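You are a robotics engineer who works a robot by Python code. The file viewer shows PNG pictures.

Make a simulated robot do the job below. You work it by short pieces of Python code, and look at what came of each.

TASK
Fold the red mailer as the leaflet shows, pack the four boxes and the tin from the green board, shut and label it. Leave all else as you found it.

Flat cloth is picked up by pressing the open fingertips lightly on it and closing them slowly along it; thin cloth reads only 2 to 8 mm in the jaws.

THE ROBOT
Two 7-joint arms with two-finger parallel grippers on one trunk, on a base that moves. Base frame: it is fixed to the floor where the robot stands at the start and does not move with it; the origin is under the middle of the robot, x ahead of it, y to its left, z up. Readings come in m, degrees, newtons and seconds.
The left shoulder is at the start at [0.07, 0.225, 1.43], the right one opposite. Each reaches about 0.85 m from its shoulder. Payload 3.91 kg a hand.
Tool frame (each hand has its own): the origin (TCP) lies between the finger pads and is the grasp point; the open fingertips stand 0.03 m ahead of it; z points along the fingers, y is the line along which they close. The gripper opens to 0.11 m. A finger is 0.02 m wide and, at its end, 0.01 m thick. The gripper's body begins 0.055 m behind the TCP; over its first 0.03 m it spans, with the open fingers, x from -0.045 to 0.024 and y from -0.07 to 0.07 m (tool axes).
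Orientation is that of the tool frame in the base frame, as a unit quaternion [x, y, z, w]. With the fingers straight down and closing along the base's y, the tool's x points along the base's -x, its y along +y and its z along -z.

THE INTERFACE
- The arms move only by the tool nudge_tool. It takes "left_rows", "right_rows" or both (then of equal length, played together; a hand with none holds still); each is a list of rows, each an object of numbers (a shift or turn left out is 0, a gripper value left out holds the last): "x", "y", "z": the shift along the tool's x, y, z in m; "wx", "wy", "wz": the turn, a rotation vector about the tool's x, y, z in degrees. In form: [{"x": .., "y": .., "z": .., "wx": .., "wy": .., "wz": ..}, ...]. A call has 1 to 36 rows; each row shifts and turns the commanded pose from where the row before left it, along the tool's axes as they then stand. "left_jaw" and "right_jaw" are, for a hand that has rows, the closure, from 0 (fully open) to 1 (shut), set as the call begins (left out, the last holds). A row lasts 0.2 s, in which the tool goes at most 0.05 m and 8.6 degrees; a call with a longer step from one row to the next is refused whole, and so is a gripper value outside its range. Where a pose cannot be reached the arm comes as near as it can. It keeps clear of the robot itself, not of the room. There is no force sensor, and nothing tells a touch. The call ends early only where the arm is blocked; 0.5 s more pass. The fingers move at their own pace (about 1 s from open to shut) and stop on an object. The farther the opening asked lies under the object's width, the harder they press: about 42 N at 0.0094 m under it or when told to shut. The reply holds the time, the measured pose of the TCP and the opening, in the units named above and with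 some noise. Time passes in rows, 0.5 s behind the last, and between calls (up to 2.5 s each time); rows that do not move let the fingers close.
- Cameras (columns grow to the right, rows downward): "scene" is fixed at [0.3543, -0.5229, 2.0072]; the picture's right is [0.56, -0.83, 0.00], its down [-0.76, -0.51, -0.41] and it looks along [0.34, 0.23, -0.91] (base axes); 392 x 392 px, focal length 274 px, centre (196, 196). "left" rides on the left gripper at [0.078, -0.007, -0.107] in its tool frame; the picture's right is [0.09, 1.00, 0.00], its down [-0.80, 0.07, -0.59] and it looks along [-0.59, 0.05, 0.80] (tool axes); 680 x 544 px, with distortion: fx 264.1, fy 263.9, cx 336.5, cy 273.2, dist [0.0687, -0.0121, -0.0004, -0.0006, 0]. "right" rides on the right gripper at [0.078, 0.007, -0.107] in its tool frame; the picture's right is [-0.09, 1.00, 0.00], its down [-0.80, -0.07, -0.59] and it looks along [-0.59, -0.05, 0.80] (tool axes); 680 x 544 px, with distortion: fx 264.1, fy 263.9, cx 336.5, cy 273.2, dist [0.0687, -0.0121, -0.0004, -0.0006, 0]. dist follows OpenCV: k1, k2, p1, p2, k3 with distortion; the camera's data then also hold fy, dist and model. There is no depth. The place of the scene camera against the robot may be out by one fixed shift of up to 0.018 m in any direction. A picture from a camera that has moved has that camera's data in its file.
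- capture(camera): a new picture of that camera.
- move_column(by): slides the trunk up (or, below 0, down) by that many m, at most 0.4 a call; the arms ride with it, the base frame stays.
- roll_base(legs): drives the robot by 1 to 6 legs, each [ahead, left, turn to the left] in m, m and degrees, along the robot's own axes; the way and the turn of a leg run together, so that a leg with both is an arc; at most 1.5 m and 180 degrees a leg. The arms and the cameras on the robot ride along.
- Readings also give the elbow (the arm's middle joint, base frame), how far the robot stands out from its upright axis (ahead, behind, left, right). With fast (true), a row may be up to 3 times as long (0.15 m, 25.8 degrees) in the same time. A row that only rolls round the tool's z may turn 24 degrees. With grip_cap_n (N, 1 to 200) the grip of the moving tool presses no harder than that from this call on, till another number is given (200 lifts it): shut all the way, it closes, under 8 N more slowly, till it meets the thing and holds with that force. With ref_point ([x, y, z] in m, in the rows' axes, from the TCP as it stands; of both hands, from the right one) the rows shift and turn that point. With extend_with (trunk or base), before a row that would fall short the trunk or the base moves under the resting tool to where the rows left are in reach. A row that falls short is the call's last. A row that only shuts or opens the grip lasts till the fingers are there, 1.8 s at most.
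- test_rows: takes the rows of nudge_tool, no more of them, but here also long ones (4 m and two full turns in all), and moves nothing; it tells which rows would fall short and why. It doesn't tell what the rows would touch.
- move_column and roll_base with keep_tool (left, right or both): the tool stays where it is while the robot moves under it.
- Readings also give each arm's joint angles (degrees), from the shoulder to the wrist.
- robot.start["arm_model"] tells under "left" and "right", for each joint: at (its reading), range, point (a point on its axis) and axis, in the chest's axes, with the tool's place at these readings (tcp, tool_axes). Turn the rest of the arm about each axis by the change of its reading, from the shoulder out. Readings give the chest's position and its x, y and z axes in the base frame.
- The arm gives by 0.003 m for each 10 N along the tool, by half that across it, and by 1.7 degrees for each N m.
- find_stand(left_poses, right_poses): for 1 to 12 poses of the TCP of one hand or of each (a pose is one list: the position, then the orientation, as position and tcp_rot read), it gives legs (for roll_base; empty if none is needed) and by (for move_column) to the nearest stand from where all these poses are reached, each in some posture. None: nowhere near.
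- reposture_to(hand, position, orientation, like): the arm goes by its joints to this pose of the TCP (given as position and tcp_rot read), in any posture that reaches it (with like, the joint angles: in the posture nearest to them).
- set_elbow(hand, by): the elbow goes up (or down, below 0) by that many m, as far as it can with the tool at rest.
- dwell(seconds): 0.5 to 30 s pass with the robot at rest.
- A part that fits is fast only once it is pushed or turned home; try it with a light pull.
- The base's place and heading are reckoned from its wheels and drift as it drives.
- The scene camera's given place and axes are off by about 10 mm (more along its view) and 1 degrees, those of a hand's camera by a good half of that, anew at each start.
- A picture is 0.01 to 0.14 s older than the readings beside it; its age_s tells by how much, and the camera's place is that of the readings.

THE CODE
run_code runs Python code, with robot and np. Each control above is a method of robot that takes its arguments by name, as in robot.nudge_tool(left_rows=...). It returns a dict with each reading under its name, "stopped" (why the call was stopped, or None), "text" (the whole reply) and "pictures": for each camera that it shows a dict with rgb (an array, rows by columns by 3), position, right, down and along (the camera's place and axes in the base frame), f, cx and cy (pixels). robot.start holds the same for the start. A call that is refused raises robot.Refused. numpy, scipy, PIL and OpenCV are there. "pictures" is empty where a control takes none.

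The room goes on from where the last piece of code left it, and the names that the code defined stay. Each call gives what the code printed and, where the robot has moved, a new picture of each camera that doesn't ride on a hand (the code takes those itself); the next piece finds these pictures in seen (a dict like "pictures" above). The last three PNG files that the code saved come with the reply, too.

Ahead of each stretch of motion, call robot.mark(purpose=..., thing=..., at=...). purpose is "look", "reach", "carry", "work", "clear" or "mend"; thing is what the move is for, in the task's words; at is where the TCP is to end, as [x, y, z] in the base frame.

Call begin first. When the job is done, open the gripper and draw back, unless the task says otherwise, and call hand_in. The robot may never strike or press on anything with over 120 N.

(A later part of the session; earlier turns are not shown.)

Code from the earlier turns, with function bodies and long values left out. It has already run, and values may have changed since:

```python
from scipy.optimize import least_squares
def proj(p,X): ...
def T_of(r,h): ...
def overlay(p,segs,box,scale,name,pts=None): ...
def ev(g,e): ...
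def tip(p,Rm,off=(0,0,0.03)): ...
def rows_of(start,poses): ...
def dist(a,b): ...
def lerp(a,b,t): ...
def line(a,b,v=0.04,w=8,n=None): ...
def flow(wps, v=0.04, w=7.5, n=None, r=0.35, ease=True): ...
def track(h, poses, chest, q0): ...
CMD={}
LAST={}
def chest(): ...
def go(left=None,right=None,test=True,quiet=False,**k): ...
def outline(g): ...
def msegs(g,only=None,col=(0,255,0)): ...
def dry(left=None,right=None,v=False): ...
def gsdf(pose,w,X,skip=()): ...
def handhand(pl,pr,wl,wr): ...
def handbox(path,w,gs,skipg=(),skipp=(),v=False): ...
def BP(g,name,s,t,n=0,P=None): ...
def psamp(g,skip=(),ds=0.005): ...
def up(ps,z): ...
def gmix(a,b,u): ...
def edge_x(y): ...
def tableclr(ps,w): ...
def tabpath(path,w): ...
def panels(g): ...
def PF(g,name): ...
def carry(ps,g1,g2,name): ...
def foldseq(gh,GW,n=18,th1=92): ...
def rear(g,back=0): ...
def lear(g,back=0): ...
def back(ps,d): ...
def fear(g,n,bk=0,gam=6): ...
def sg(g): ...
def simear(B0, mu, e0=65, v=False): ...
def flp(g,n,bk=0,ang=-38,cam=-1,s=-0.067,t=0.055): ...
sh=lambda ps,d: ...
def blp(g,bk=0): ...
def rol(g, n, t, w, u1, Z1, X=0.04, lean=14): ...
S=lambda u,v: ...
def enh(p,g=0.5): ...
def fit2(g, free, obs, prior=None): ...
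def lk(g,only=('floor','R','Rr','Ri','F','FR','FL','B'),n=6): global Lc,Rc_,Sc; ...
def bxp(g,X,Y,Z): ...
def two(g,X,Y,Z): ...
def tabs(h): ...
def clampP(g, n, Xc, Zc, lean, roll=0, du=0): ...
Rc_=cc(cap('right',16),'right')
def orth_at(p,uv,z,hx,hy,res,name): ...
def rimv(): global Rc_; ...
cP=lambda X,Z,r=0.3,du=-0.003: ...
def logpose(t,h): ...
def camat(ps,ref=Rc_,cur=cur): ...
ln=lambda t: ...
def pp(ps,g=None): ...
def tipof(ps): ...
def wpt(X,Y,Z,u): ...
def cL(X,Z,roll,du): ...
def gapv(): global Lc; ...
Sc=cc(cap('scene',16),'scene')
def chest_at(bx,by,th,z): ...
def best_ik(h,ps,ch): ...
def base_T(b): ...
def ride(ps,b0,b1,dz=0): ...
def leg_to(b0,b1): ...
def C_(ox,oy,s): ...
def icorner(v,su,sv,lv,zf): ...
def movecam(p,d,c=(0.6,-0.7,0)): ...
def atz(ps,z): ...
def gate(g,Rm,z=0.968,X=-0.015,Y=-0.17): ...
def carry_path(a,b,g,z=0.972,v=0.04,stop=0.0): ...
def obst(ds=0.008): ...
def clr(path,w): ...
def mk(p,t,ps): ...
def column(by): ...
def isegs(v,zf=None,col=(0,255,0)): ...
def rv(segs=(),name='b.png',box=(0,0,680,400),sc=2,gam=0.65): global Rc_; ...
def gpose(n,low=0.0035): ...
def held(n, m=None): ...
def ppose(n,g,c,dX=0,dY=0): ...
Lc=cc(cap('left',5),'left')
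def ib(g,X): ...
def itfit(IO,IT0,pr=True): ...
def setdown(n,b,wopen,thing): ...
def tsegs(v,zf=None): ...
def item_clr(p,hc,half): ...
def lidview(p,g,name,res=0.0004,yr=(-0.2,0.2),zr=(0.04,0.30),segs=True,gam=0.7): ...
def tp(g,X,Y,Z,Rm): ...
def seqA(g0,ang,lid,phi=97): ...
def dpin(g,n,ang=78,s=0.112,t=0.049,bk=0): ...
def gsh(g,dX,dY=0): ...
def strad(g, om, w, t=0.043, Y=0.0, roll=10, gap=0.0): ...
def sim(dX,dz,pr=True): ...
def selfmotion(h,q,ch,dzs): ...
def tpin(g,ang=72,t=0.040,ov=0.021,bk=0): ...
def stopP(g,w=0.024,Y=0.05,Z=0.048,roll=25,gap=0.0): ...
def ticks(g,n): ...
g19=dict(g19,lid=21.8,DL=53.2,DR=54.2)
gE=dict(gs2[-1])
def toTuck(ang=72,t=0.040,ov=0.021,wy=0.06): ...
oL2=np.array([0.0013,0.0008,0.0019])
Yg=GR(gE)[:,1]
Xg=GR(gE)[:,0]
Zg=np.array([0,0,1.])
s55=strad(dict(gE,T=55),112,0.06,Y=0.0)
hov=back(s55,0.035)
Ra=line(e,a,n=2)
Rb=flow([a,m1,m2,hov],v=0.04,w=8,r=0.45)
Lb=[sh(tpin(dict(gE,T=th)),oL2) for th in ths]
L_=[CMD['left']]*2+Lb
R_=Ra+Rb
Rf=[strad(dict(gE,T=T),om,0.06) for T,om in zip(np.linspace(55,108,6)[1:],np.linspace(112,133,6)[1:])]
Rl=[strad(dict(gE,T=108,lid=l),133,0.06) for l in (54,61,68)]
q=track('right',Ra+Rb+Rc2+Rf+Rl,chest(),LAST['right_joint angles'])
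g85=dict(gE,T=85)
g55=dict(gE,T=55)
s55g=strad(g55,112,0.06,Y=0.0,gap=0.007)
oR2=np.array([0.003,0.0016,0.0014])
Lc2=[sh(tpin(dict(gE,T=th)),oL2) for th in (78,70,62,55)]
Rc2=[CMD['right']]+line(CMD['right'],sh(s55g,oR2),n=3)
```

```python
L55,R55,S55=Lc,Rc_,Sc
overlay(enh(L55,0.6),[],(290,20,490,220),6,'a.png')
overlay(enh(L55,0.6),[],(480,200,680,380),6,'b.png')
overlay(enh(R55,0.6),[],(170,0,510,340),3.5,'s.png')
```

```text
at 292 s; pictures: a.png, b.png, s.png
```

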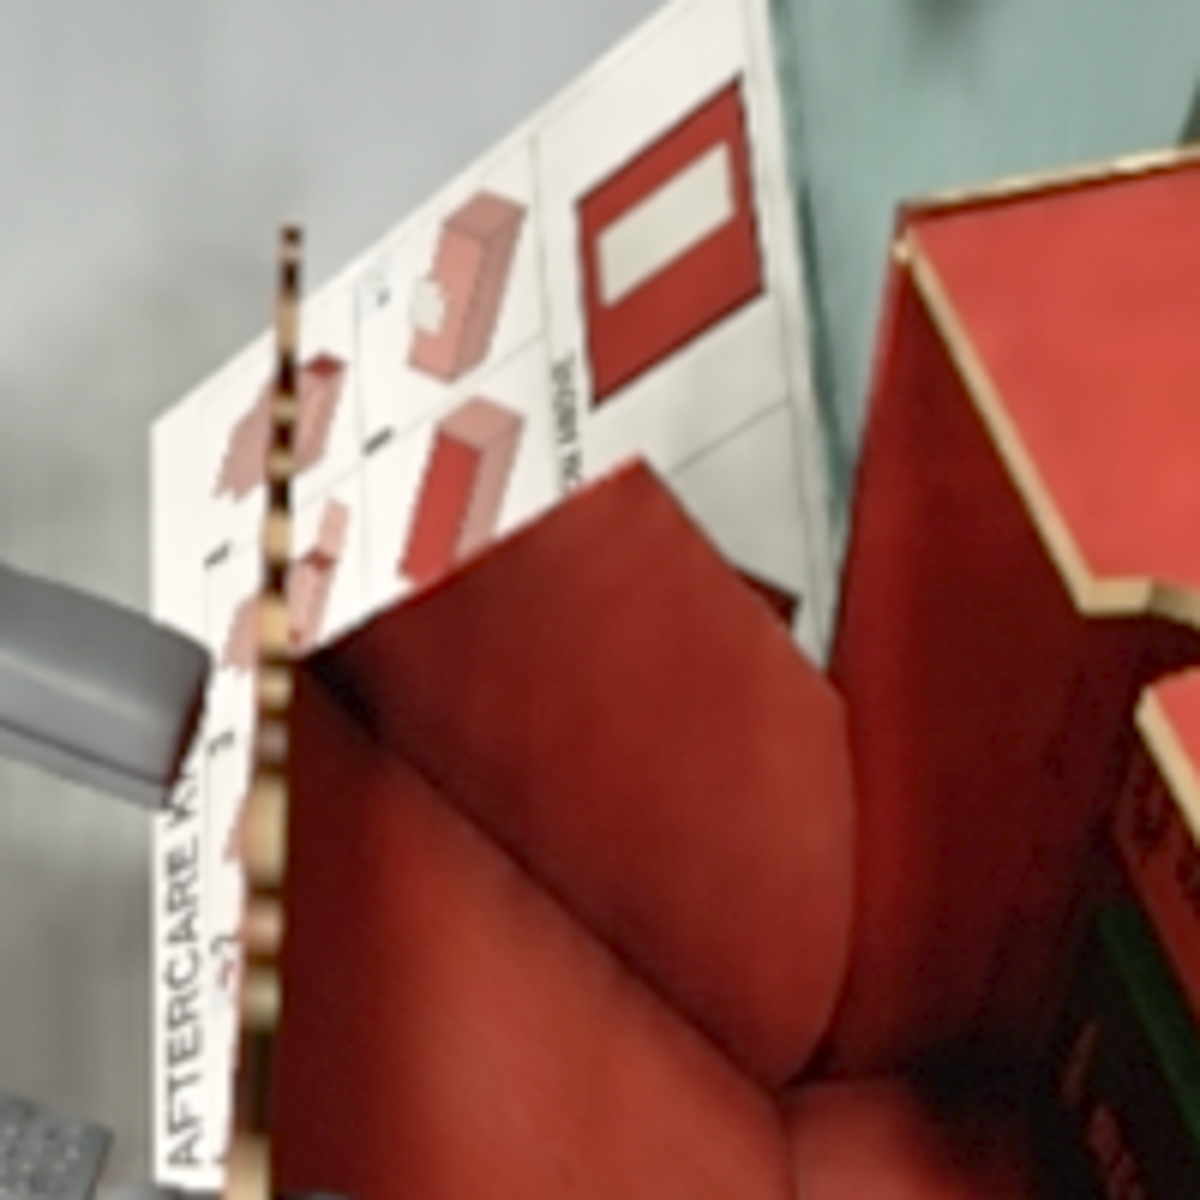

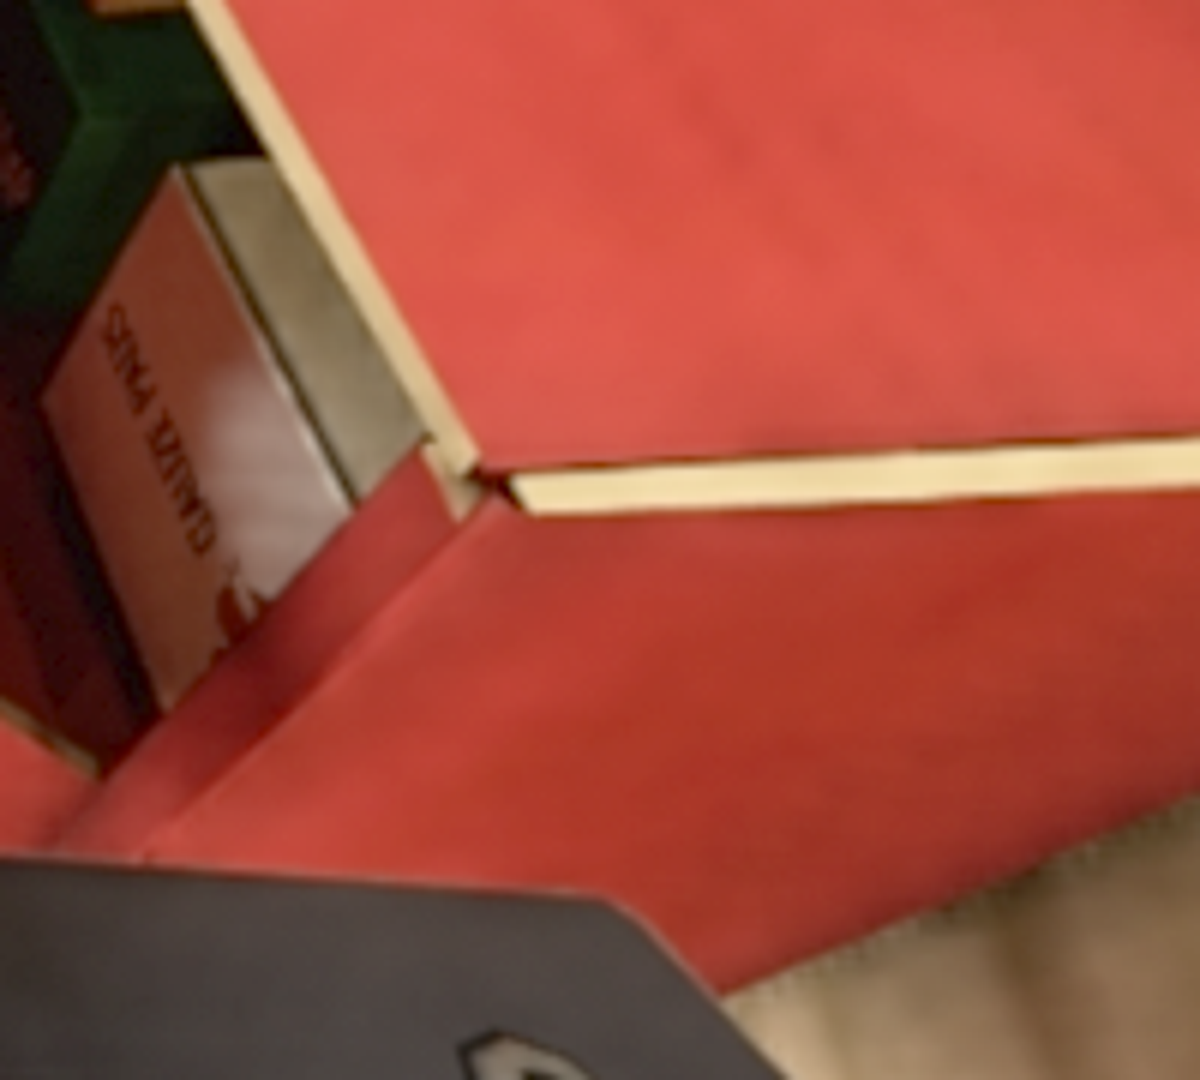

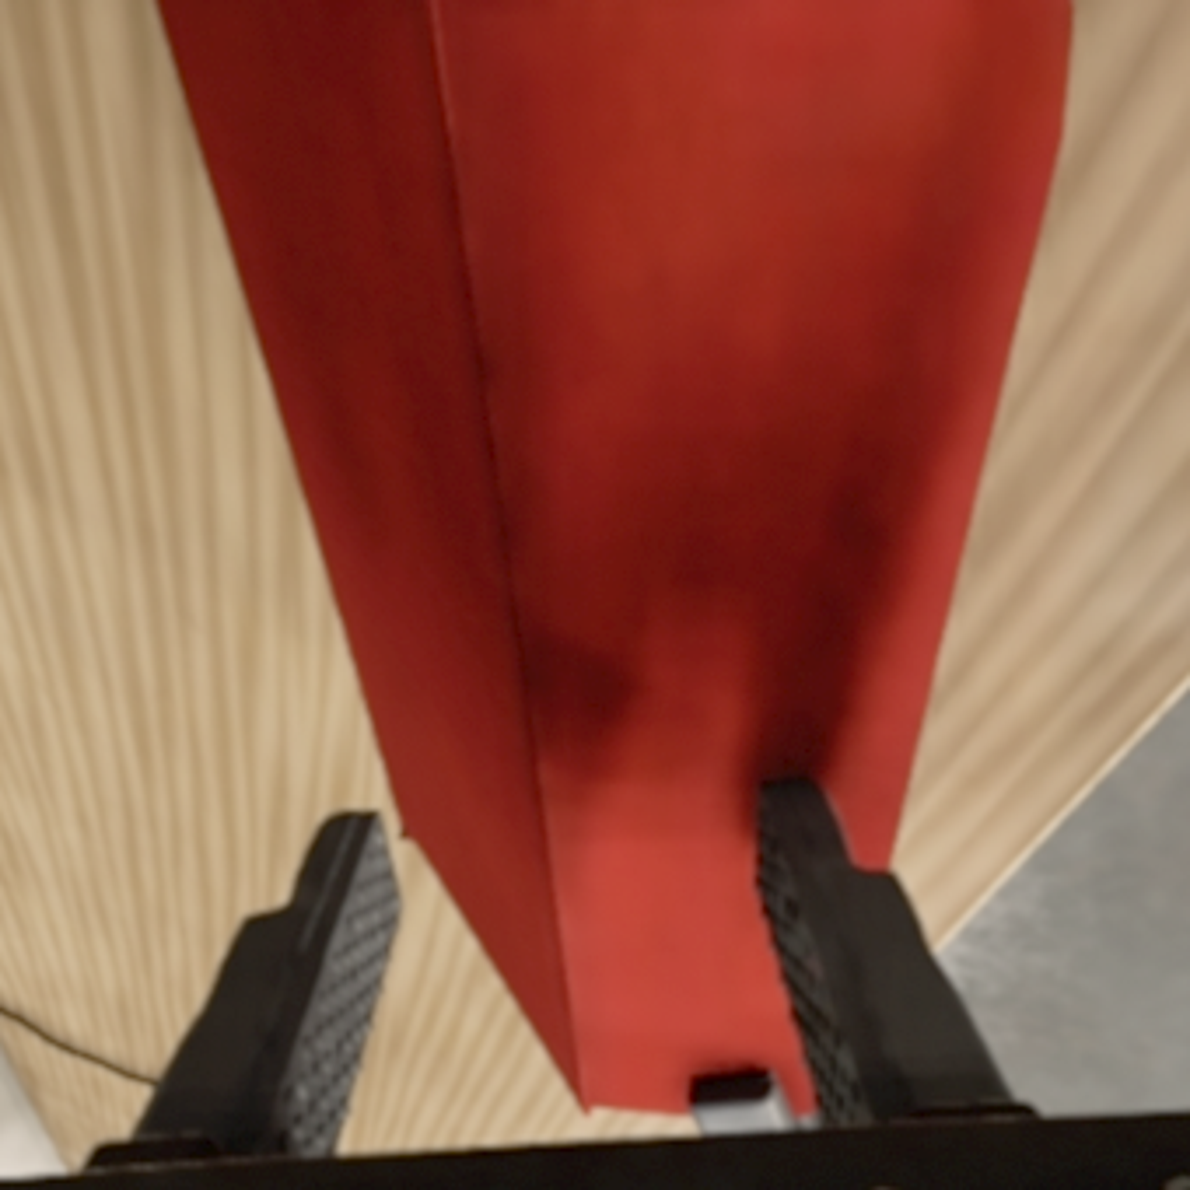

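```python
cr=C_(170,0,3.5); cl=C_(290,20,6); cl2=C_(480,200,6)
obs=[]
for u,v in ((160,0),(270,370),(400,820)): obs.append((R55,'lid',None,0,-0.0027,*cr(u,v)))
for u,v in ((432,0),(490,420),(545,830),(588,1100)): obs.append((R55,'T',None,0,-0.0027,*cr(u,v)))
for u,v in ((1062,135),(975,500),(895,860)): obs.append((R55,'T',None,'th',0,*cr(u,v)))
obs.append((L55,'T',-0.088,'th',-0.0013,*cl(292,225)))
obs.append((L55,'lid',-0.1055,'dl',0,*cl(300,660)))
obs.append((L55,'lid',-0.1055,0,0,*cl(785,1085)))
obs.append((L55,'F',None,'Hf',0,*cl(893,255)))
obs.append((L55,'F',None,'Hf',0,*cl(1080,610)))
obs.append((L55,'F',None,'Hf',0,*cl2(188,5)))
obs.append((L55,'F',None,'Hf',0,*cl2(420,435)))
print(outline(g55)['T'])
g20=fit2(g55,['x','y','yaw','lid','T','th'],obs,prior={'x':0.004,'y':0.004,'yaw':2})
g21=fit2(g55,['x','y','yaw','lid','T','th','dl','Hf','z'],obs,prior={'x':0.004,'y':0.004,'yaw':2,'dl':0.002,'Hf':0.002,'z':0.002})
print(ib(g19,[[g20['x'],g20['y'],g20['z']]]),ib(g19,[[g21['x'],g21['y'],g21['z']]]))
m=T_of(LAST,'right')
for g in (g55,g20,g21):
    o,M=PF(g,'T'); near=m[1][:,1]*np.sign(-m[1][:,1]@Xg)
    for sx in (-1,1):
        c=m[0]+near*0.03+0.03*m[1][:,2]+sx*0.0093*m[1][:,0]
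        print('near tip in tuck frame',((c-o)@M).round(4))
    ml=T_of(LAST,'left'); print('left tip',((ml[0]+0.03*ml[1][:,2]-o)@M).round(4))
overlay(enh(L55,0.6),msegs(g21,('F','lid','DL','DR','T','Rr','Lr')),(0,0,680,400),2,'a.png'); overlay(enh(R55,0.6),msegs(g21,('lid','T')),(0,0,680,400),2,'b.png')
```

```text
[(-0.1068, 0), (0.1068, 0), (0.1068, 0.045), (0.0918, 0.06), (-0.0918, 0.06), (-0.1068, 0.045)]
{'x': 0.6006, 'y': -0.2987, 'yaw': 22.0305, 'lid': 49.0734, 'T': 50.1097, 'th': 0.0615} res [-2.8 -2.5 -1.6  0.2  0.1  0.3 -1.6  0.5 -0.  -1.4 -0.1 -0.5 -2.8 -2.9 -1.9  3.6  2.1  0.6  0.6  1.4 -0.   0.2 -0.1]
{'x': 0.5991, 'y': -0.2999, 'yaw': 22.2791, 'lid': 48.7143, 'T': 47.8692, 'th': 0.0624, 'dl': 0.1423, 'Hf': 0.0702, 'z': 0.8613} res [ 0.1 -0.   0.4 -0.4 -0.1  0.6 -1.   0.2  0.  -0.9 -0.1 -0.6 -0.1 -1.9 -0.8  2.6  0.9 -0.5 -0.4  0.5 -0.4 -0.1  0.  -1.6  1.6 -0.6]
[[0.0002 0.0008 0.    ]] [[-0.0017  0.0003 -0.0012]]
near tip in tuck frame [ 0.0133  0.0442 -0.012 ]
near tip in tuck frame [-0.005   0.0437 -0.0089]
left tip [ 0.0795  0.0422 -0.0018]
near tip in tuck frame [ 0.0123  0.0408 -0.0132]
near tip in tuck frame [-0.006   0.04   -0.0101]
left tip [ 0.0785  0.0385 -0.0031]
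near tip in tuck frame [ 0.0131  0.0421 -0.014 ]
near tip in tuck frame [-0.0052  0.0413 -0.011 ]
left tip [ 0.0794  0.039  -0.004 ]
at 292 s; pictures: a.png, b.png
```

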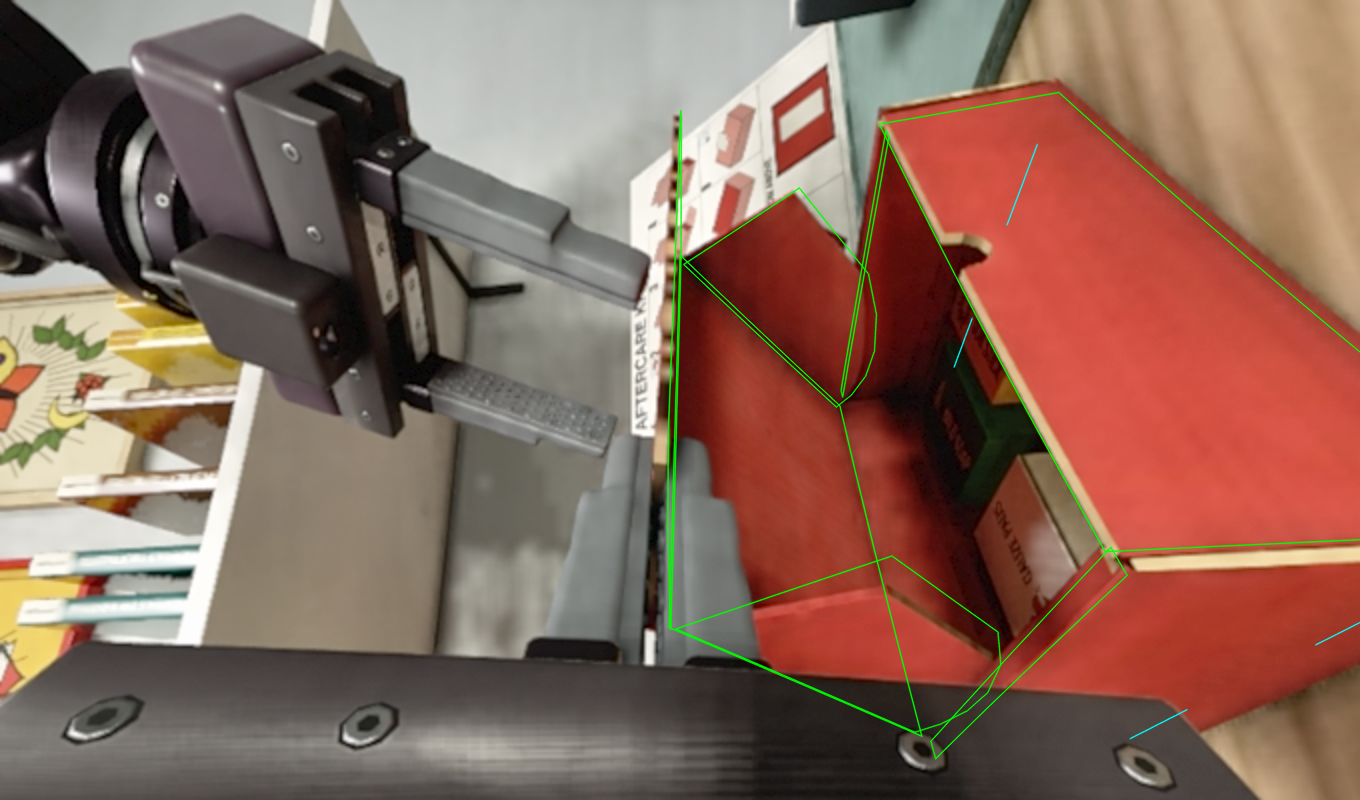

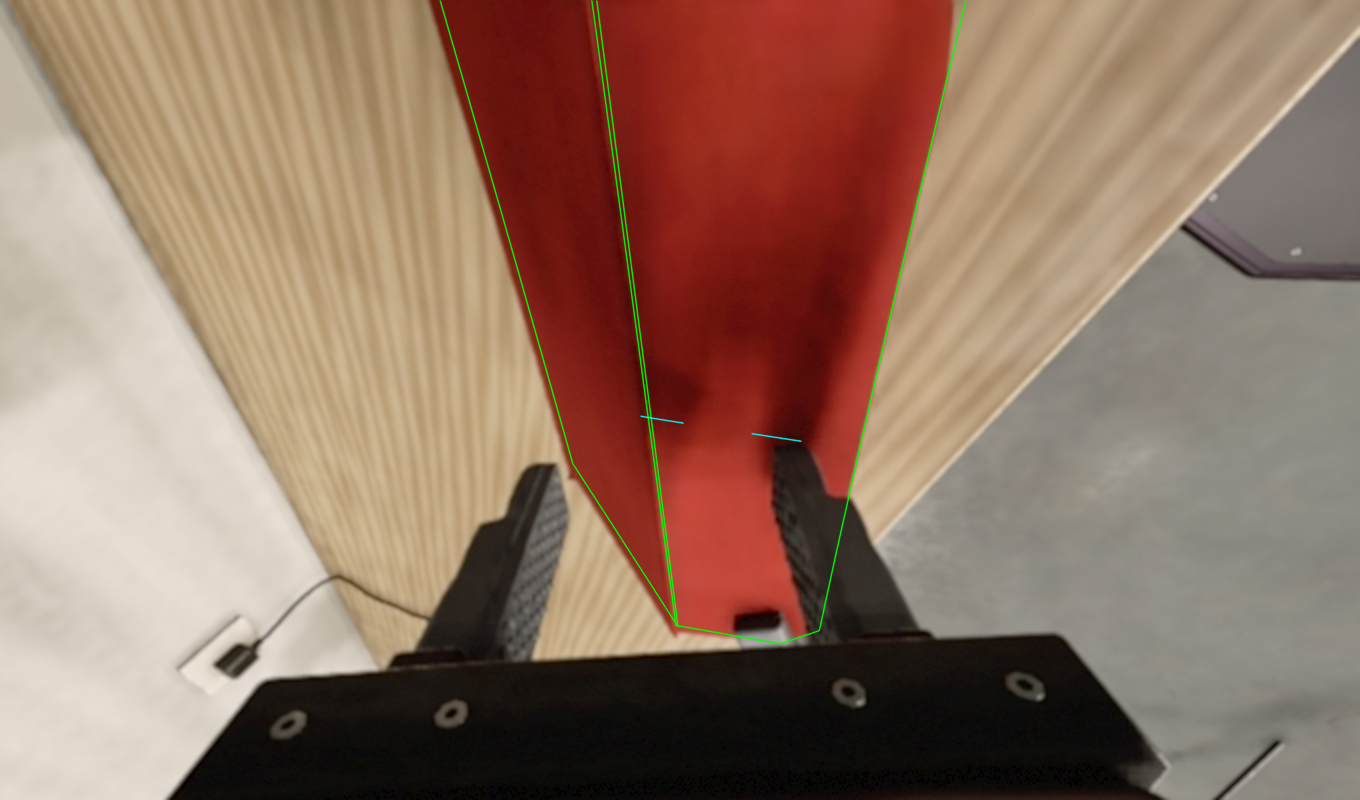

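```python
YS=0.018
s55=strad(g55,112,0.06,Y=YS,t=0.044,gap=0.0)
e=CMD['left']; a=back(e,0.045)
for Ys,roll in ((0.05,25),(0.04,30),(0.035,25)):
    sp=stopP(g55,0.024,Y=Ys,Z=0.048,roll=roll,gap=0.002)
    pre=sh(back(sp,0.035),0.010*Xg)
    m=sh(lerp(a,pre,0.6),0.04*Yg+0.0*Zg)
    Ls_=flow([e,a,m,pre,sp],v=0.04,w=8,r=0.45)
    print(Ys,roll,len(Ls_))
    handbox(Ls_[2:],0.024,g55)
    handbox(Ls_[-1:],0.024,g55,skipg=('tip','fin'))
    q=track('left',Ls_,chest(),LAST['left_joint angles']); print(q[-1].round(0),q.min(0).round(0),q.max(0).round(0))
    handhand(Ls_,[s55],0.024,0.06)
    print(robot.test_rows(left_rows=rows_of(CMD['left'],Ls_))['text'])
```

```text
0.05 25 16
box (-0.003, 8, 'tip', 'lid') table (0.071, 13, 'fin')
box (0.016, 0, 'body', 'DL') table (0.071, 0, 'fin')
[  81.    5. -135.   35.  -28.   45.   59.    0.] [  19.    5. -135.   35.  -31.   45.   58.    0.] [ 85.  59. -59.  88.  -2.  59. 121.   0.]
hands (np.float64(0.066), 15, 'body', 'tip')
every row is in reach
0.04 30 16
box (-0.004, 7, 'tip', 'DL') table (0.069, 13, 'fin')
box (0.012, 0, 'body', 'DL') table (0.069, 0, 'fin')
[  79.    7. -132.   34.  -24.   47.   59.    0.] [  19.    7. -133.   34.  -28.   47.   59.    0.] [ 83.  58. -59.  88.  -2.  60. 121.   0.]
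hands (np.float64(0.066), 15, 'body', 'tip')
every row is in reach
0.035 25 16
box (-0.004, 6, 'tip', 'DL') table (0.071, 13, 'fin')
box (0.017, 0, 'body', 'lid') table (0.071, 0, 'fin')
[  81.    3. -135.   34.  -28.   45.   59.    0.] [  19.    3. -135.   34.  -31.   45.   59.    0.] [ 85.  58. -59.  88.  -2.  59. 121.   0.]
hands (np.float64(0.061), 15, 'body', 'tip')
every row is in reach
at 292 s; pictures: scene
```

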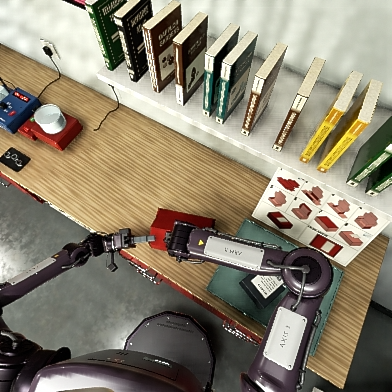

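```python
sp=stopP(g55,0.024,Y=0.035,Z=0.048,roll=25,gap=0.002)
def ws(X,Y,Z,f): return tip(bxp(g55,X,Y,Z),lerp(e,sp,f)[1])
W=[e,back(e,0.05),ws(-0.01,0.148,0.135,0.33),ws(0.085,0.138,0.105,0.68),ws(0.114,0.075,0.075,0.93),sh(sp,0.007*Xg),sp]
Ls_=flow(W,v=0.04,w=8,r=0.45); print(len(Ls_))
handbox(Ls_,0.024,g55,v=True)
q=track('left',Ls_,chest(),LAST['left_joint angles']); print(q.round(0))
handhand(Ls_,[s55],0.024,0.06)
print(robot.test_rows(left_rows=rows_of(CMD['left'],Ls_))['text'])
```

```text
16
   (0.009, 0, 'tip', 'T', 0.098, 'body')
   (0.022, 1, 'tip', 'T', 0.096, 'body')
   (0.026, 2, 'tip', 'T', 0.097, 'body')
   (0.029, 3, 'tip', 'T', 0.099, 'body')
   (0.031, 4, 'tip', 'lid', 0.101, 'body')
   (0.032, 5, 'tip', 'lid', 0.095, 'cam')
   (0.032, 6, 'tip', 'lid', 0.096, 'cam')
   (0.032, 7, 'tip', 'lid', 0.099, 'cam')
   (0.033, 8, 'tip', 'lid', 0.103, 'cam')
   (0.032, 9, 'tip', 'lid', 0.107, 'cam')
   (0.028, 10, 'tip', 'lid', 0.107, 'fin')
   (0.021, 11, 'tip', 'DL', 0.103, 'fin')
   (0.017, 12, 'tip', 'DL', 0.099, 'fin')
   (0.016, 13, 'tip', 'lid', 0.092, 'fin')
   (0.012, 14, 'fin', 'B', 0.076, 'fin')
   (0.002, 15, 'fin', 'B', 0.071, 'fin')
box (0.002, 15, 'fin', 'B') table (0.071, 15, 'fin')
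[[  19.   58.  -59.   88.   -2.   53.  121.    0.]
 [  25.   59.  -63.   84.   -6.   58.  116.    0.]
 [  35.   58.  -70.   79.  -13.   60.  109.    0.]
 [  45.   56.  -78.   74.  -18.   62.  101.    0.]
 [  54.   53.  -87.   68.  -23.   63.   94.    0.]
 [  62.   48.  -95.   63.  -25.   65.   88.    0.]
 [  68.   43. -102.   57.  -27.   66.   84.    0.]
 [  73.   38. -109.   50.  -26.   67.   80.    0.]
 [  76.   32. -116.   44.  -26.   68.   77.    0.]
 [  78.   26. -121.   38.  -24.   68.   74.    0.]
 [  79.   20. -126.   34.  -22.   68.   73.    0.]
 [  80.   16. -131.   31.  -21.   65.   71.    0.]
 [  81.   12. -134.   31.  -21.   61.   69.    0.]
 [  81.    7. -138.   31.  -21.   56.   67.    0.]
 [  81.    3. -140.   32.  -21.   50.   66.    0.]
 [  82.    3. -139.   36.  -22.   46.   66.    0.]]
hands (np.float64(0.061), 15, 'body', 'tip')
every row is in reach
at 292 s; pictures: scene
```

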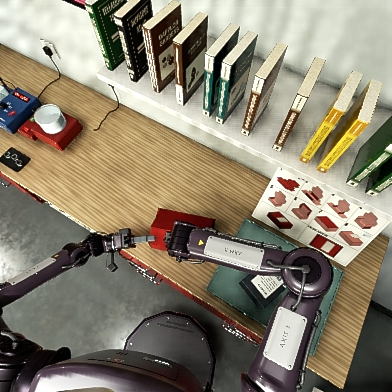

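```python
oR2=np.array([0.0036,0.002,0.0015])
sp=stopP(g55,0.024,Y=0.035,Z=0.054,roll=25,gap=0.003)
spc=sh(sp,oL2)
W=[e,back(e,0.05),ws(-0.01,0.148,0.135,0.33),ws(0.085,0.138,0.105,0.68),ws(0.116,0.075,0.08,0.93),sh(spc,0.007*Xg),spc]
Ls_=flow(W,v=0.04,w=8,r=0.45)
handbox(Ls_,0.024,g55)
mk('work','red mailer tuck flap',s55)
go(None,line(CMD['right'],sh(s55,oR2),n=2),quiet=True)
mk('reach','red mailer back wall',sp)
go([CMD['left']],None,left_jaw=0.78,quiet=True)
go(Ls_,None)
lk(g55,('F','lid','B','T'))
overlay(enh(Sc,0.7),msegs(g55,('lid','T','F')),(120,160,260,300),8,'s.png')
print(pp(T_of(LAST,'left'),g55)); print(pp(T_of(LAST,'right'),g55))
```

```text
box (0.008, 15, 'tip', 'lid') table (0.079, 15, 'fin')
EXTRA ["right joints allow a turn about the tool's z of: [100.0, -280.0]"]
EXTRA ["left joints allow a turn about the tool's z of: [330.0, -100.0]"]
EXTRA ["left joints allow a turn about the tool's z of: [240.0, -140.0]"]
left pos [ 0.6767 -0.2198  0.9453] meas-cmd mm [-0.9 -3.4 -0.3] deg [ 0.1 -0.3 -0.3] w 0.0237 q [  83    5 -132   39  -31   42   58]
right pos [ 0.54   -0.3066  1.0607] meas-cmd mm [-3.2 -2.9 -1.2] deg [-0.2 -0.2 -0.2] w 0.0601 q [ 100   14 -113  102  -57  -17   85]
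t 297.7 stopped None base [0.1035, -0.5192, 22.4] chest [0.1084, -0.5183, 1.3701]
tcp [0.1   0.045 0.083] tip [0.1   0.032 0.056] z [ 0.   -0.42 -0.91] x [ 0.01  0.91 -0.42] y [ 1.   -0.    0.01]
tcp [-0.059  0.016  0.198] tip [-0.048  0.021  0.171] z [ 0.37  0.17 -0.91] x [ 0.06 -0.99 -0.16] y [-0.93  0.   -0.38]
at 298 s; pictures: scene, a.png, b.png, s.png
```

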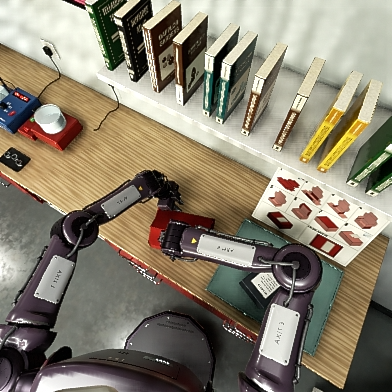

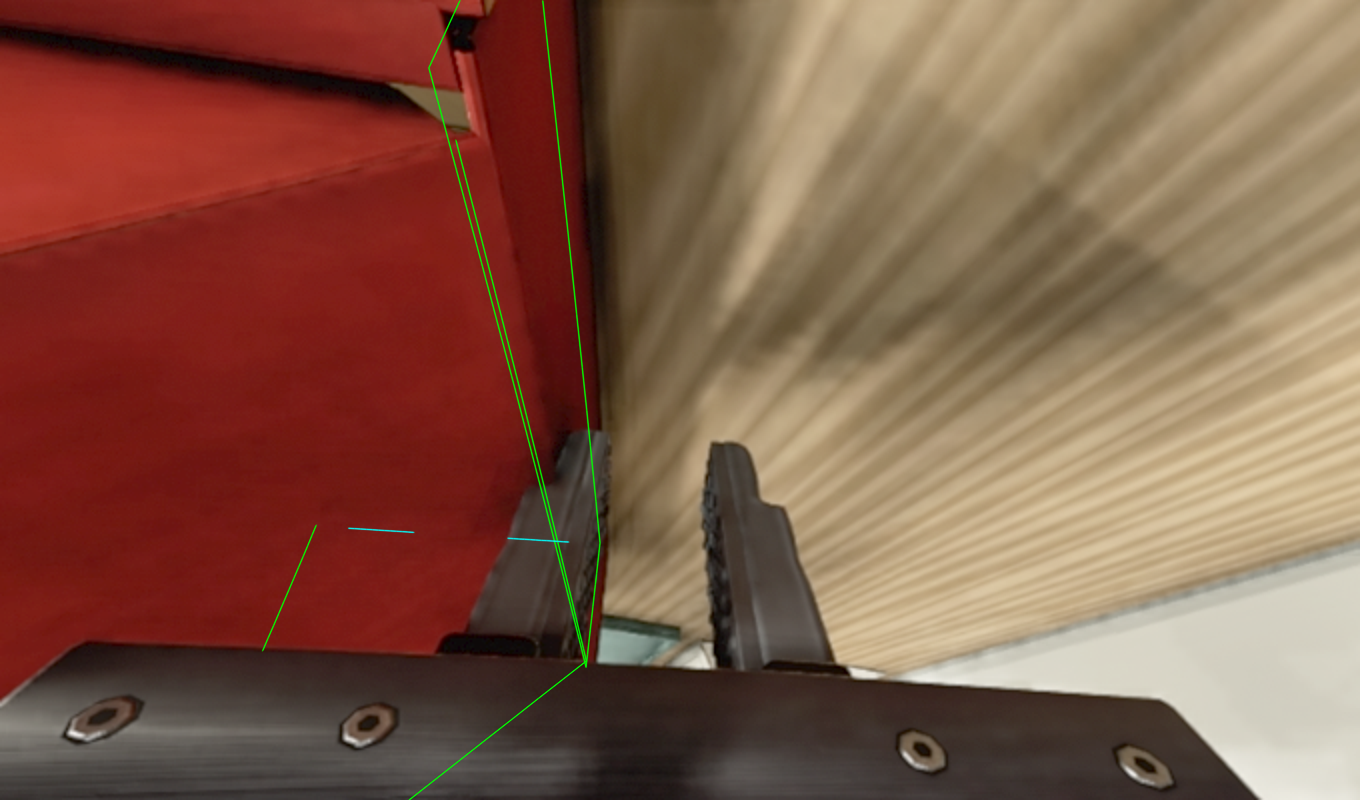

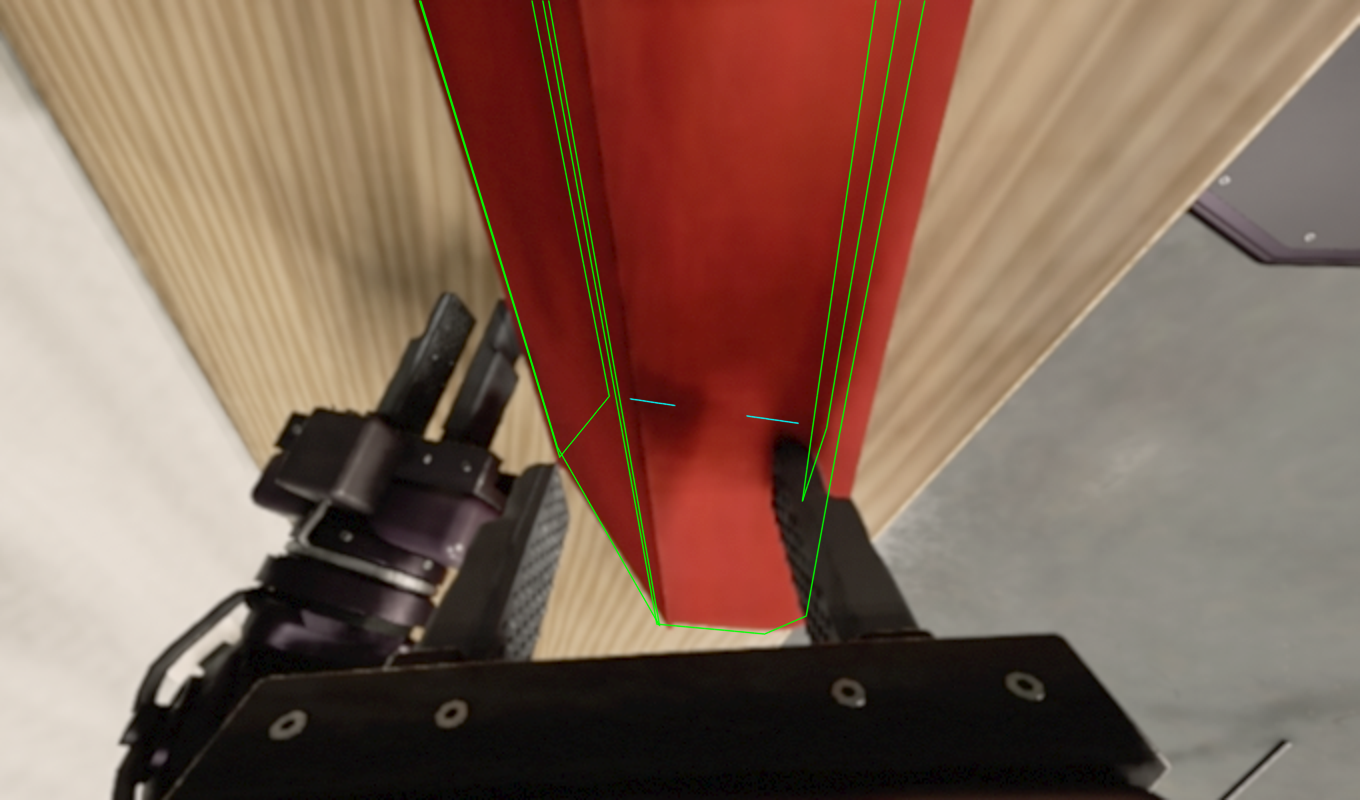

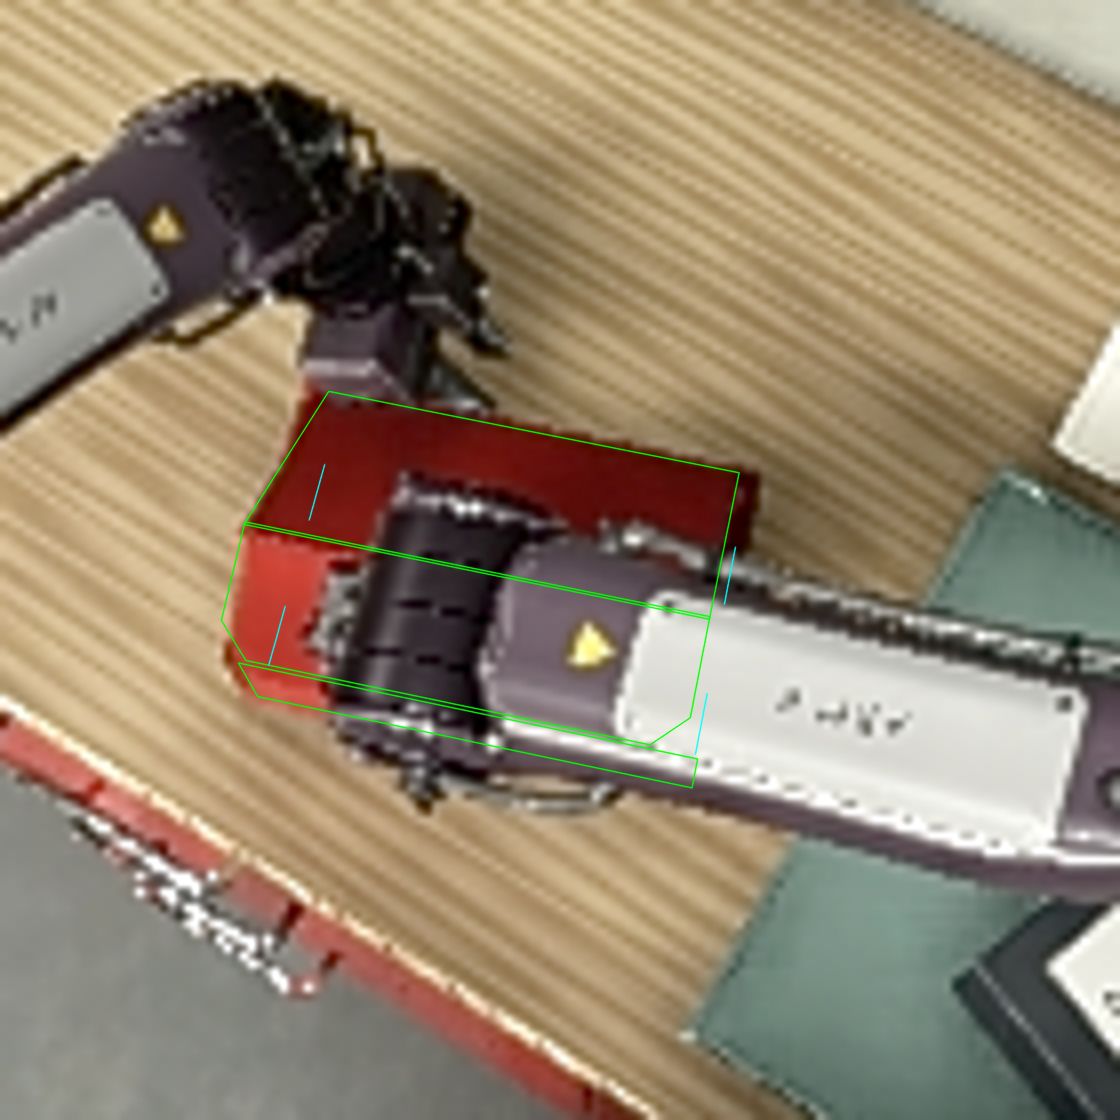

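```python
t2=lambda u,v:((u+0.5)/2-0.5,(v+0.5)/2-0.5)
def nearpt(m=None,w=None):
    m=m or T_of(LAST,'right'); w=w or LAST['right_gripper_width']
    near=m[1][:,1]*np.sign(-m[1][:,1]@Xg)
    return [m[0]+near*w/2+0.03*m[1][:,2]+sx*0.0093*m[1][:,0] for sx in (-1,1)]
def fit3(g,free,obs,prior,contact=True,wc=2000):
    C=nearpt()
    def f(v):
        gg=dict(g); gg.update(zip(free,v)); P=panels(gg); r=[]
        for p,nm,s,t,n,u,w in obs:
            if s is None:
                q=proj(p,np.array([BP(gg,nm,x,ev(gg,t),n,P) for x in np.linspace(-0.12,0.12,97)])); ok=np.where(q[:,0]>-4000)[0]; q=q[ok]
                i=min(np.linalg.norm(q-[u,w],axis=1).argmin(),len(q)-2); d=q[i+1]-q[i]; d/=np.linalg.norm(d); e=np.array([u,w])-q[i]; r.append(d[0]*e[1]-d[1]*e[0])
            else: r+=list(proj(p,BP(gg,nm,ev(gg,s),ev(gg,t),n,P))[0]-[u,w])
        for k,sd_ in (prior or {}).items(): r.append((gg[k]-g[k])/sd_)
        if contact:
            o,M=PF(gg,'T'); r.append(wc*(max(((c-o)@M)[2] for c in C)+0.0017))
        return np.array(r)
    s=least_squares(f,[g[k] for k in free],x_scale='jac'); gg=dict(g); gg.update(zip(free,map(float,s.x)))
    o,M=PF(gg,'T')
    print({k:round(gg[k],4) for k in free},'res',s.fun.round(1),'shift',ib(g19,[[gg['x'],gg['y'],gg['z']]])[0],'finger',[((c-o)@M).round(4) for c in C]); return gg
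obs=[]
for u,v in ((415,0),(480,205),(553,450)): obs.append((Rc_,'lid',None,0,-0.0027,*t2(u,v)))
for u,v in ((580,0),(622,280),(650,510),(667,622)): obs.append((Rc_,'T',None,0,-0.0027,*t2(u,v)))
for u,v in ((972,0),(910,240),(851,495)): obs.append((Rc_,'T',None,'th',0,*t2(u,v)))
g22=fit3(g55,['x','y','yaw','lid','T','th'],obs,{'x':0.002,'y':0.002,'yaw':1,'th':0.001})
overlay(enh(Rc_,0.6),msegs(g22,('lid','T')),(170,0,510,340),3.5,'b.png')
overlay(enh(Lc,0.6),msegs(g22,('lid','B')),(130,0,470,340),3.5,'a.png')
```

```text
{'x': 0.5998, 'y': -0.2999, 'yaw': 21.7358, 'lid': 49.3299, 'T': 47.1031, 'th': 0.06} res [ 0.2 -0.6  0.1  0.1 -1.   1.1  0.4 -0.   0.7 -1.  -0.5 -0.2 -0.5  0.   0. ] shift [-0.001  0.     0.   ] finger [array([ 0.03  ,  0.0393, -0.0047]), array([ 0.0117,  0.0383, -0.0017])]
at 298 s; pictures: b.png, a.png
```

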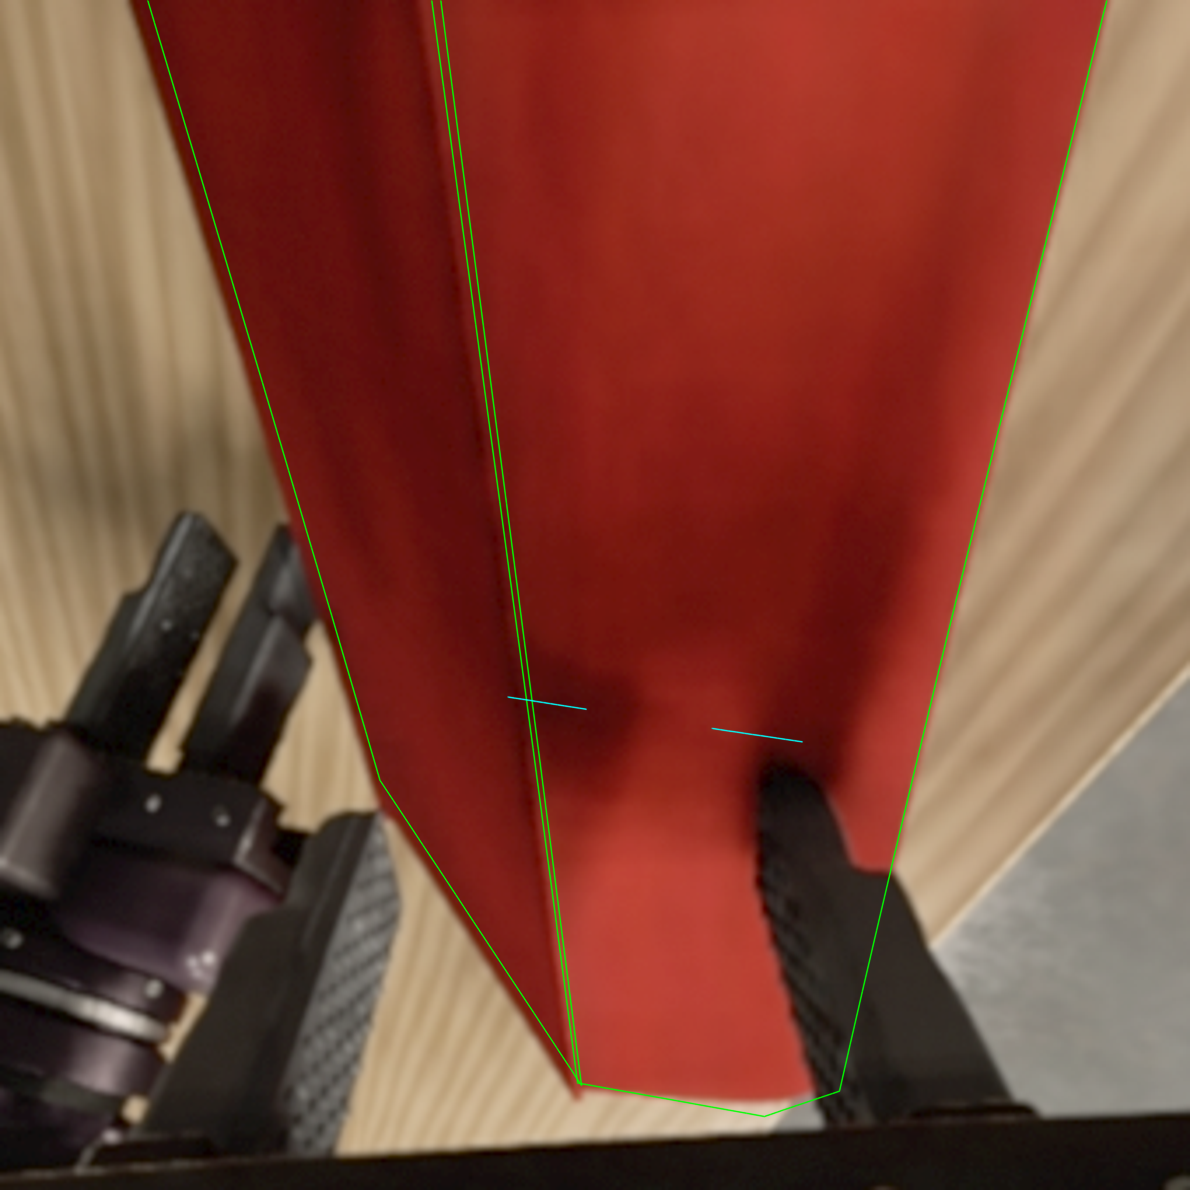

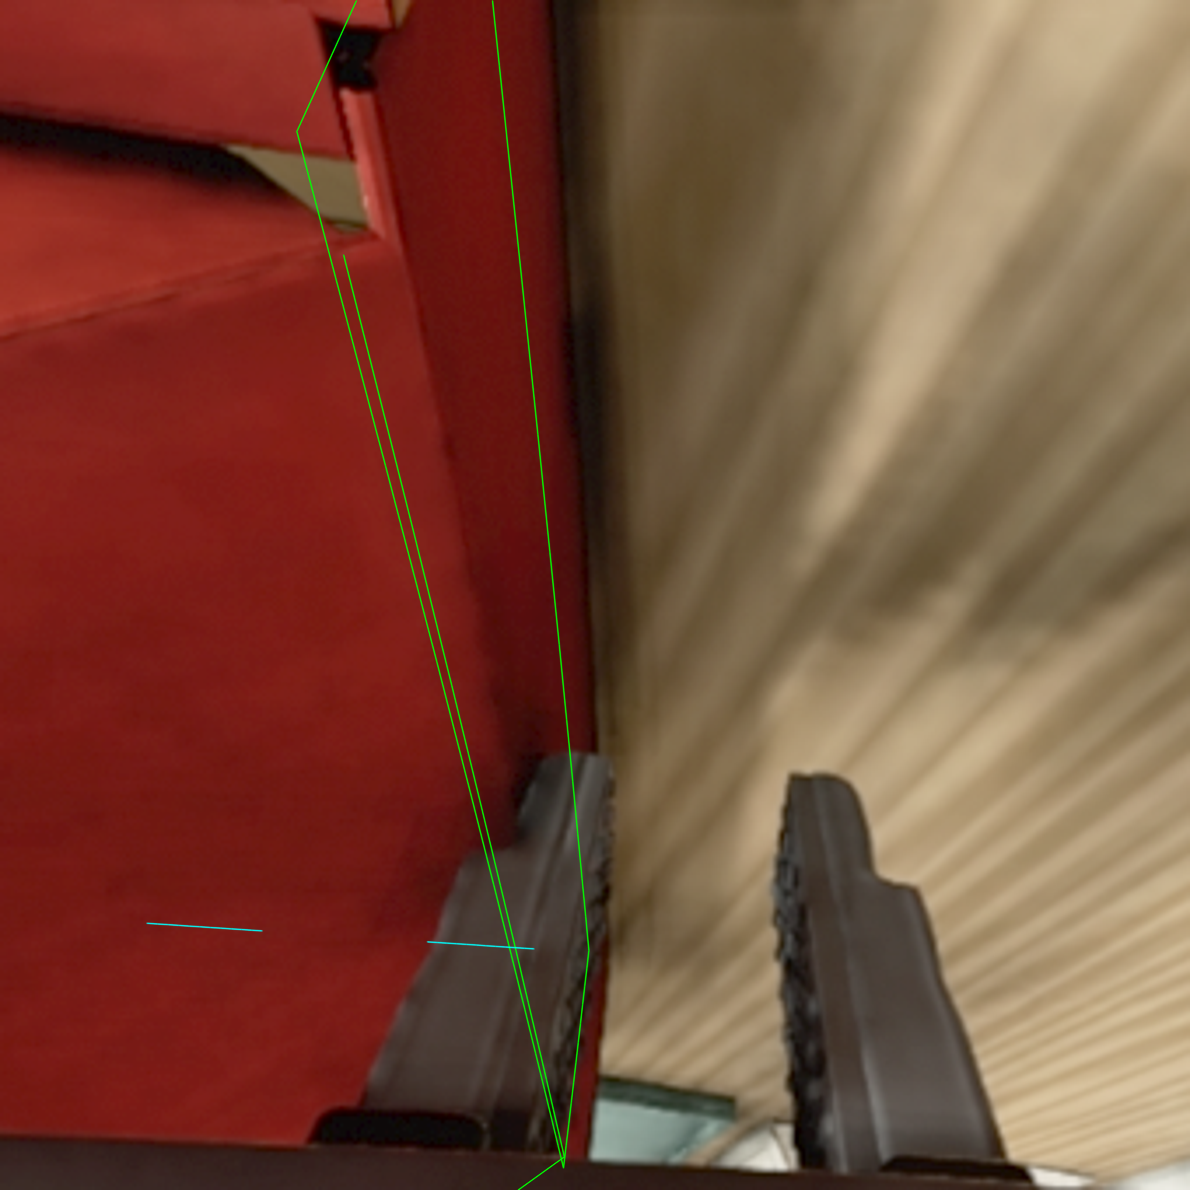

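```python
def S_(g,lid,T,om,dx=0.0): return sh(strad(dict(g,lid=lid,T=T),om,0.06,Y=YS,t=0.039),dx*Xg)
s0=S_(g22,g22['lid'],g22['T'],112)
oS=CMD['right'][0]-s0[0]; print(oS.round(4),dist(s0,CMD['right']))
Ts=np.array([52,60,69,78,87,95,102,106,108.]); lids=np.array([49.3,49.3,49.5,50,50.5,51.5,53,55.5,58])
oms=np.interp(Ts,[47,108],[112,133]); dxs=np.interp(Ts,[47,70,108],[0,0.002,0.005])
Rf=[sh(S_(g22,l,T,om,dx),oS) for l,T,om,dx in zip(lids,Ts,oms,dxs)]
for a in Rf: print(pp(a,g22))
dry(None,Rf)
handhand([CMD['left']],Rf,0.024,0.06)
mk('work','red mailer tuck flap',Rf[-1])
go(None,Rf)
g23=dict(g22,lid=58,T=105)
lk(g23,('F','lid','T'))
overlay(enh(Rc_,0.6),msegs(g23,('lid','T','F')),(0,0,680,400),2,'b.png')
overlay(enh(Sc,0.7),msegs(g23,('lid','T','F')),(120,160,260,300),8,'s.png')
print(pp(T_of(LAST,'left'),g22)); print(pp(T_of(LAST,'right'),g22))
```

```text
[0.0042 0.0017 0.0011] (np.float64(0.004665265734379418), np.float64(0.46415018936428876))
tcp [-0.054  0.017  0.197] tip [-0.042  0.023  0.17 ] z [ 0.4   0.17 -0.9 ] x [ 0.07 -0.98 -0.16] y [-0.92 -0.   -0.4 ]
tcp [-0.054  0.017  0.192] tip [-0.041  0.023  0.166] z [ 0.44  0.17 -0.88] x [ 0.08 -0.98 -0.16] y [-0.9   0.   -0.45]
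tcp [-0.054  0.017  0.187] tip [-0.039  0.023  0.161] z [ 0.49  0.17 -0.86] x [ 0.09 -0.98 -0.15] y [-0.87 -0.   -0.49]
tcp [-0.053  0.017  0.181] tip [-0.037  0.023  0.156] z [ 0.53  0.17 -0.83] x [ 0.09 -0.98 -0.15] y [-0.84 -0.   -0.54]
tcp [-0.051  0.017  0.175] tip [-0.033  0.023  0.151] z [ 0.58  0.17 -0.8 ] x [ 0.1  -0.98 -0.14] y [-0.81 -0.   -0.58]
tcp [-0.049  0.017  0.17 ] tip [-0.031  0.023  0.146] z [ 0.61  0.17 -0.77] x [ 0.11 -0.98 -0.14] y [-0.78  0.   -0.62]
tcp [-0.048  0.017  0.164] tip [-0.028  0.023  0.141] z [ 0.65  0.17 -0.74] x [ 0.11 -0.98 -0.13] y [-0.76  0.   -0.66]
tcp [-0.048  0.017  0.157] tip [-0.028  0.023  0.135] z [ 0.66  0.17 -0.73] x [ 0.12 -0.98 -0.13] y [-0.74  0.   -0.67]
tcp [-0.049  0.017  0.151] tip [-0.029  0.023  0.129] z [ 0.67  0.17 -0.72] x [ 0.12 -0.98 -0.13] y [-0.73  0.   -0.68]
every row is in reach
right 9 end [  94.    8. -124.  103.  -46.  -46.   85.    0.] min [  94.    8. -124.  101.  -56.  -46.   85.    0.] max [  99.   13. -113.  104.  -46.  -18.   86.    0.]
hands (np.float64(0.049), 6, 'body', 'tip')
EXTRA ["right joints allow a turn about the tool's z of: [270.0, -280.0]"]
left pos [ 0.6754 -0.2189  0.9442] meas-cmd mm [-2.2 -2.5 -1.4] deg [ 0.1 -0.3 -0.3] w 0.0234 q [  83    5 -132   38  -31   42   58]
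right pos [ 0.5451 -0.3042  1.0132] meas-cmd mm [-2.8 -2.4  0.1] deg [ 0.1 -0.1 -0. ] w 0.0599 q [  95    8 -124  105  -46  -47   86]
t 300.0 stopped None base [0.1035, -0.5192, 22.5] chest [0.1086, -0.5186, 1.3702]
tcp [0.1   0.047 0.082] tip [0.1   0.035 0.055] z [ 0.01 -0.42 -0.91] x [-0.    0.91 -0.42] y [1.   0.   0.01]
tcp [-0.052  0.016  0.151] tip [-0.032  0.021  0.129] z [ 0.67  0.17 -0.72] x [ 0.12 -0.98 -0.13] y [-0.73  0.   -0.68]
at 300 s; pictures: scene, a.png, b.png, s.png
```

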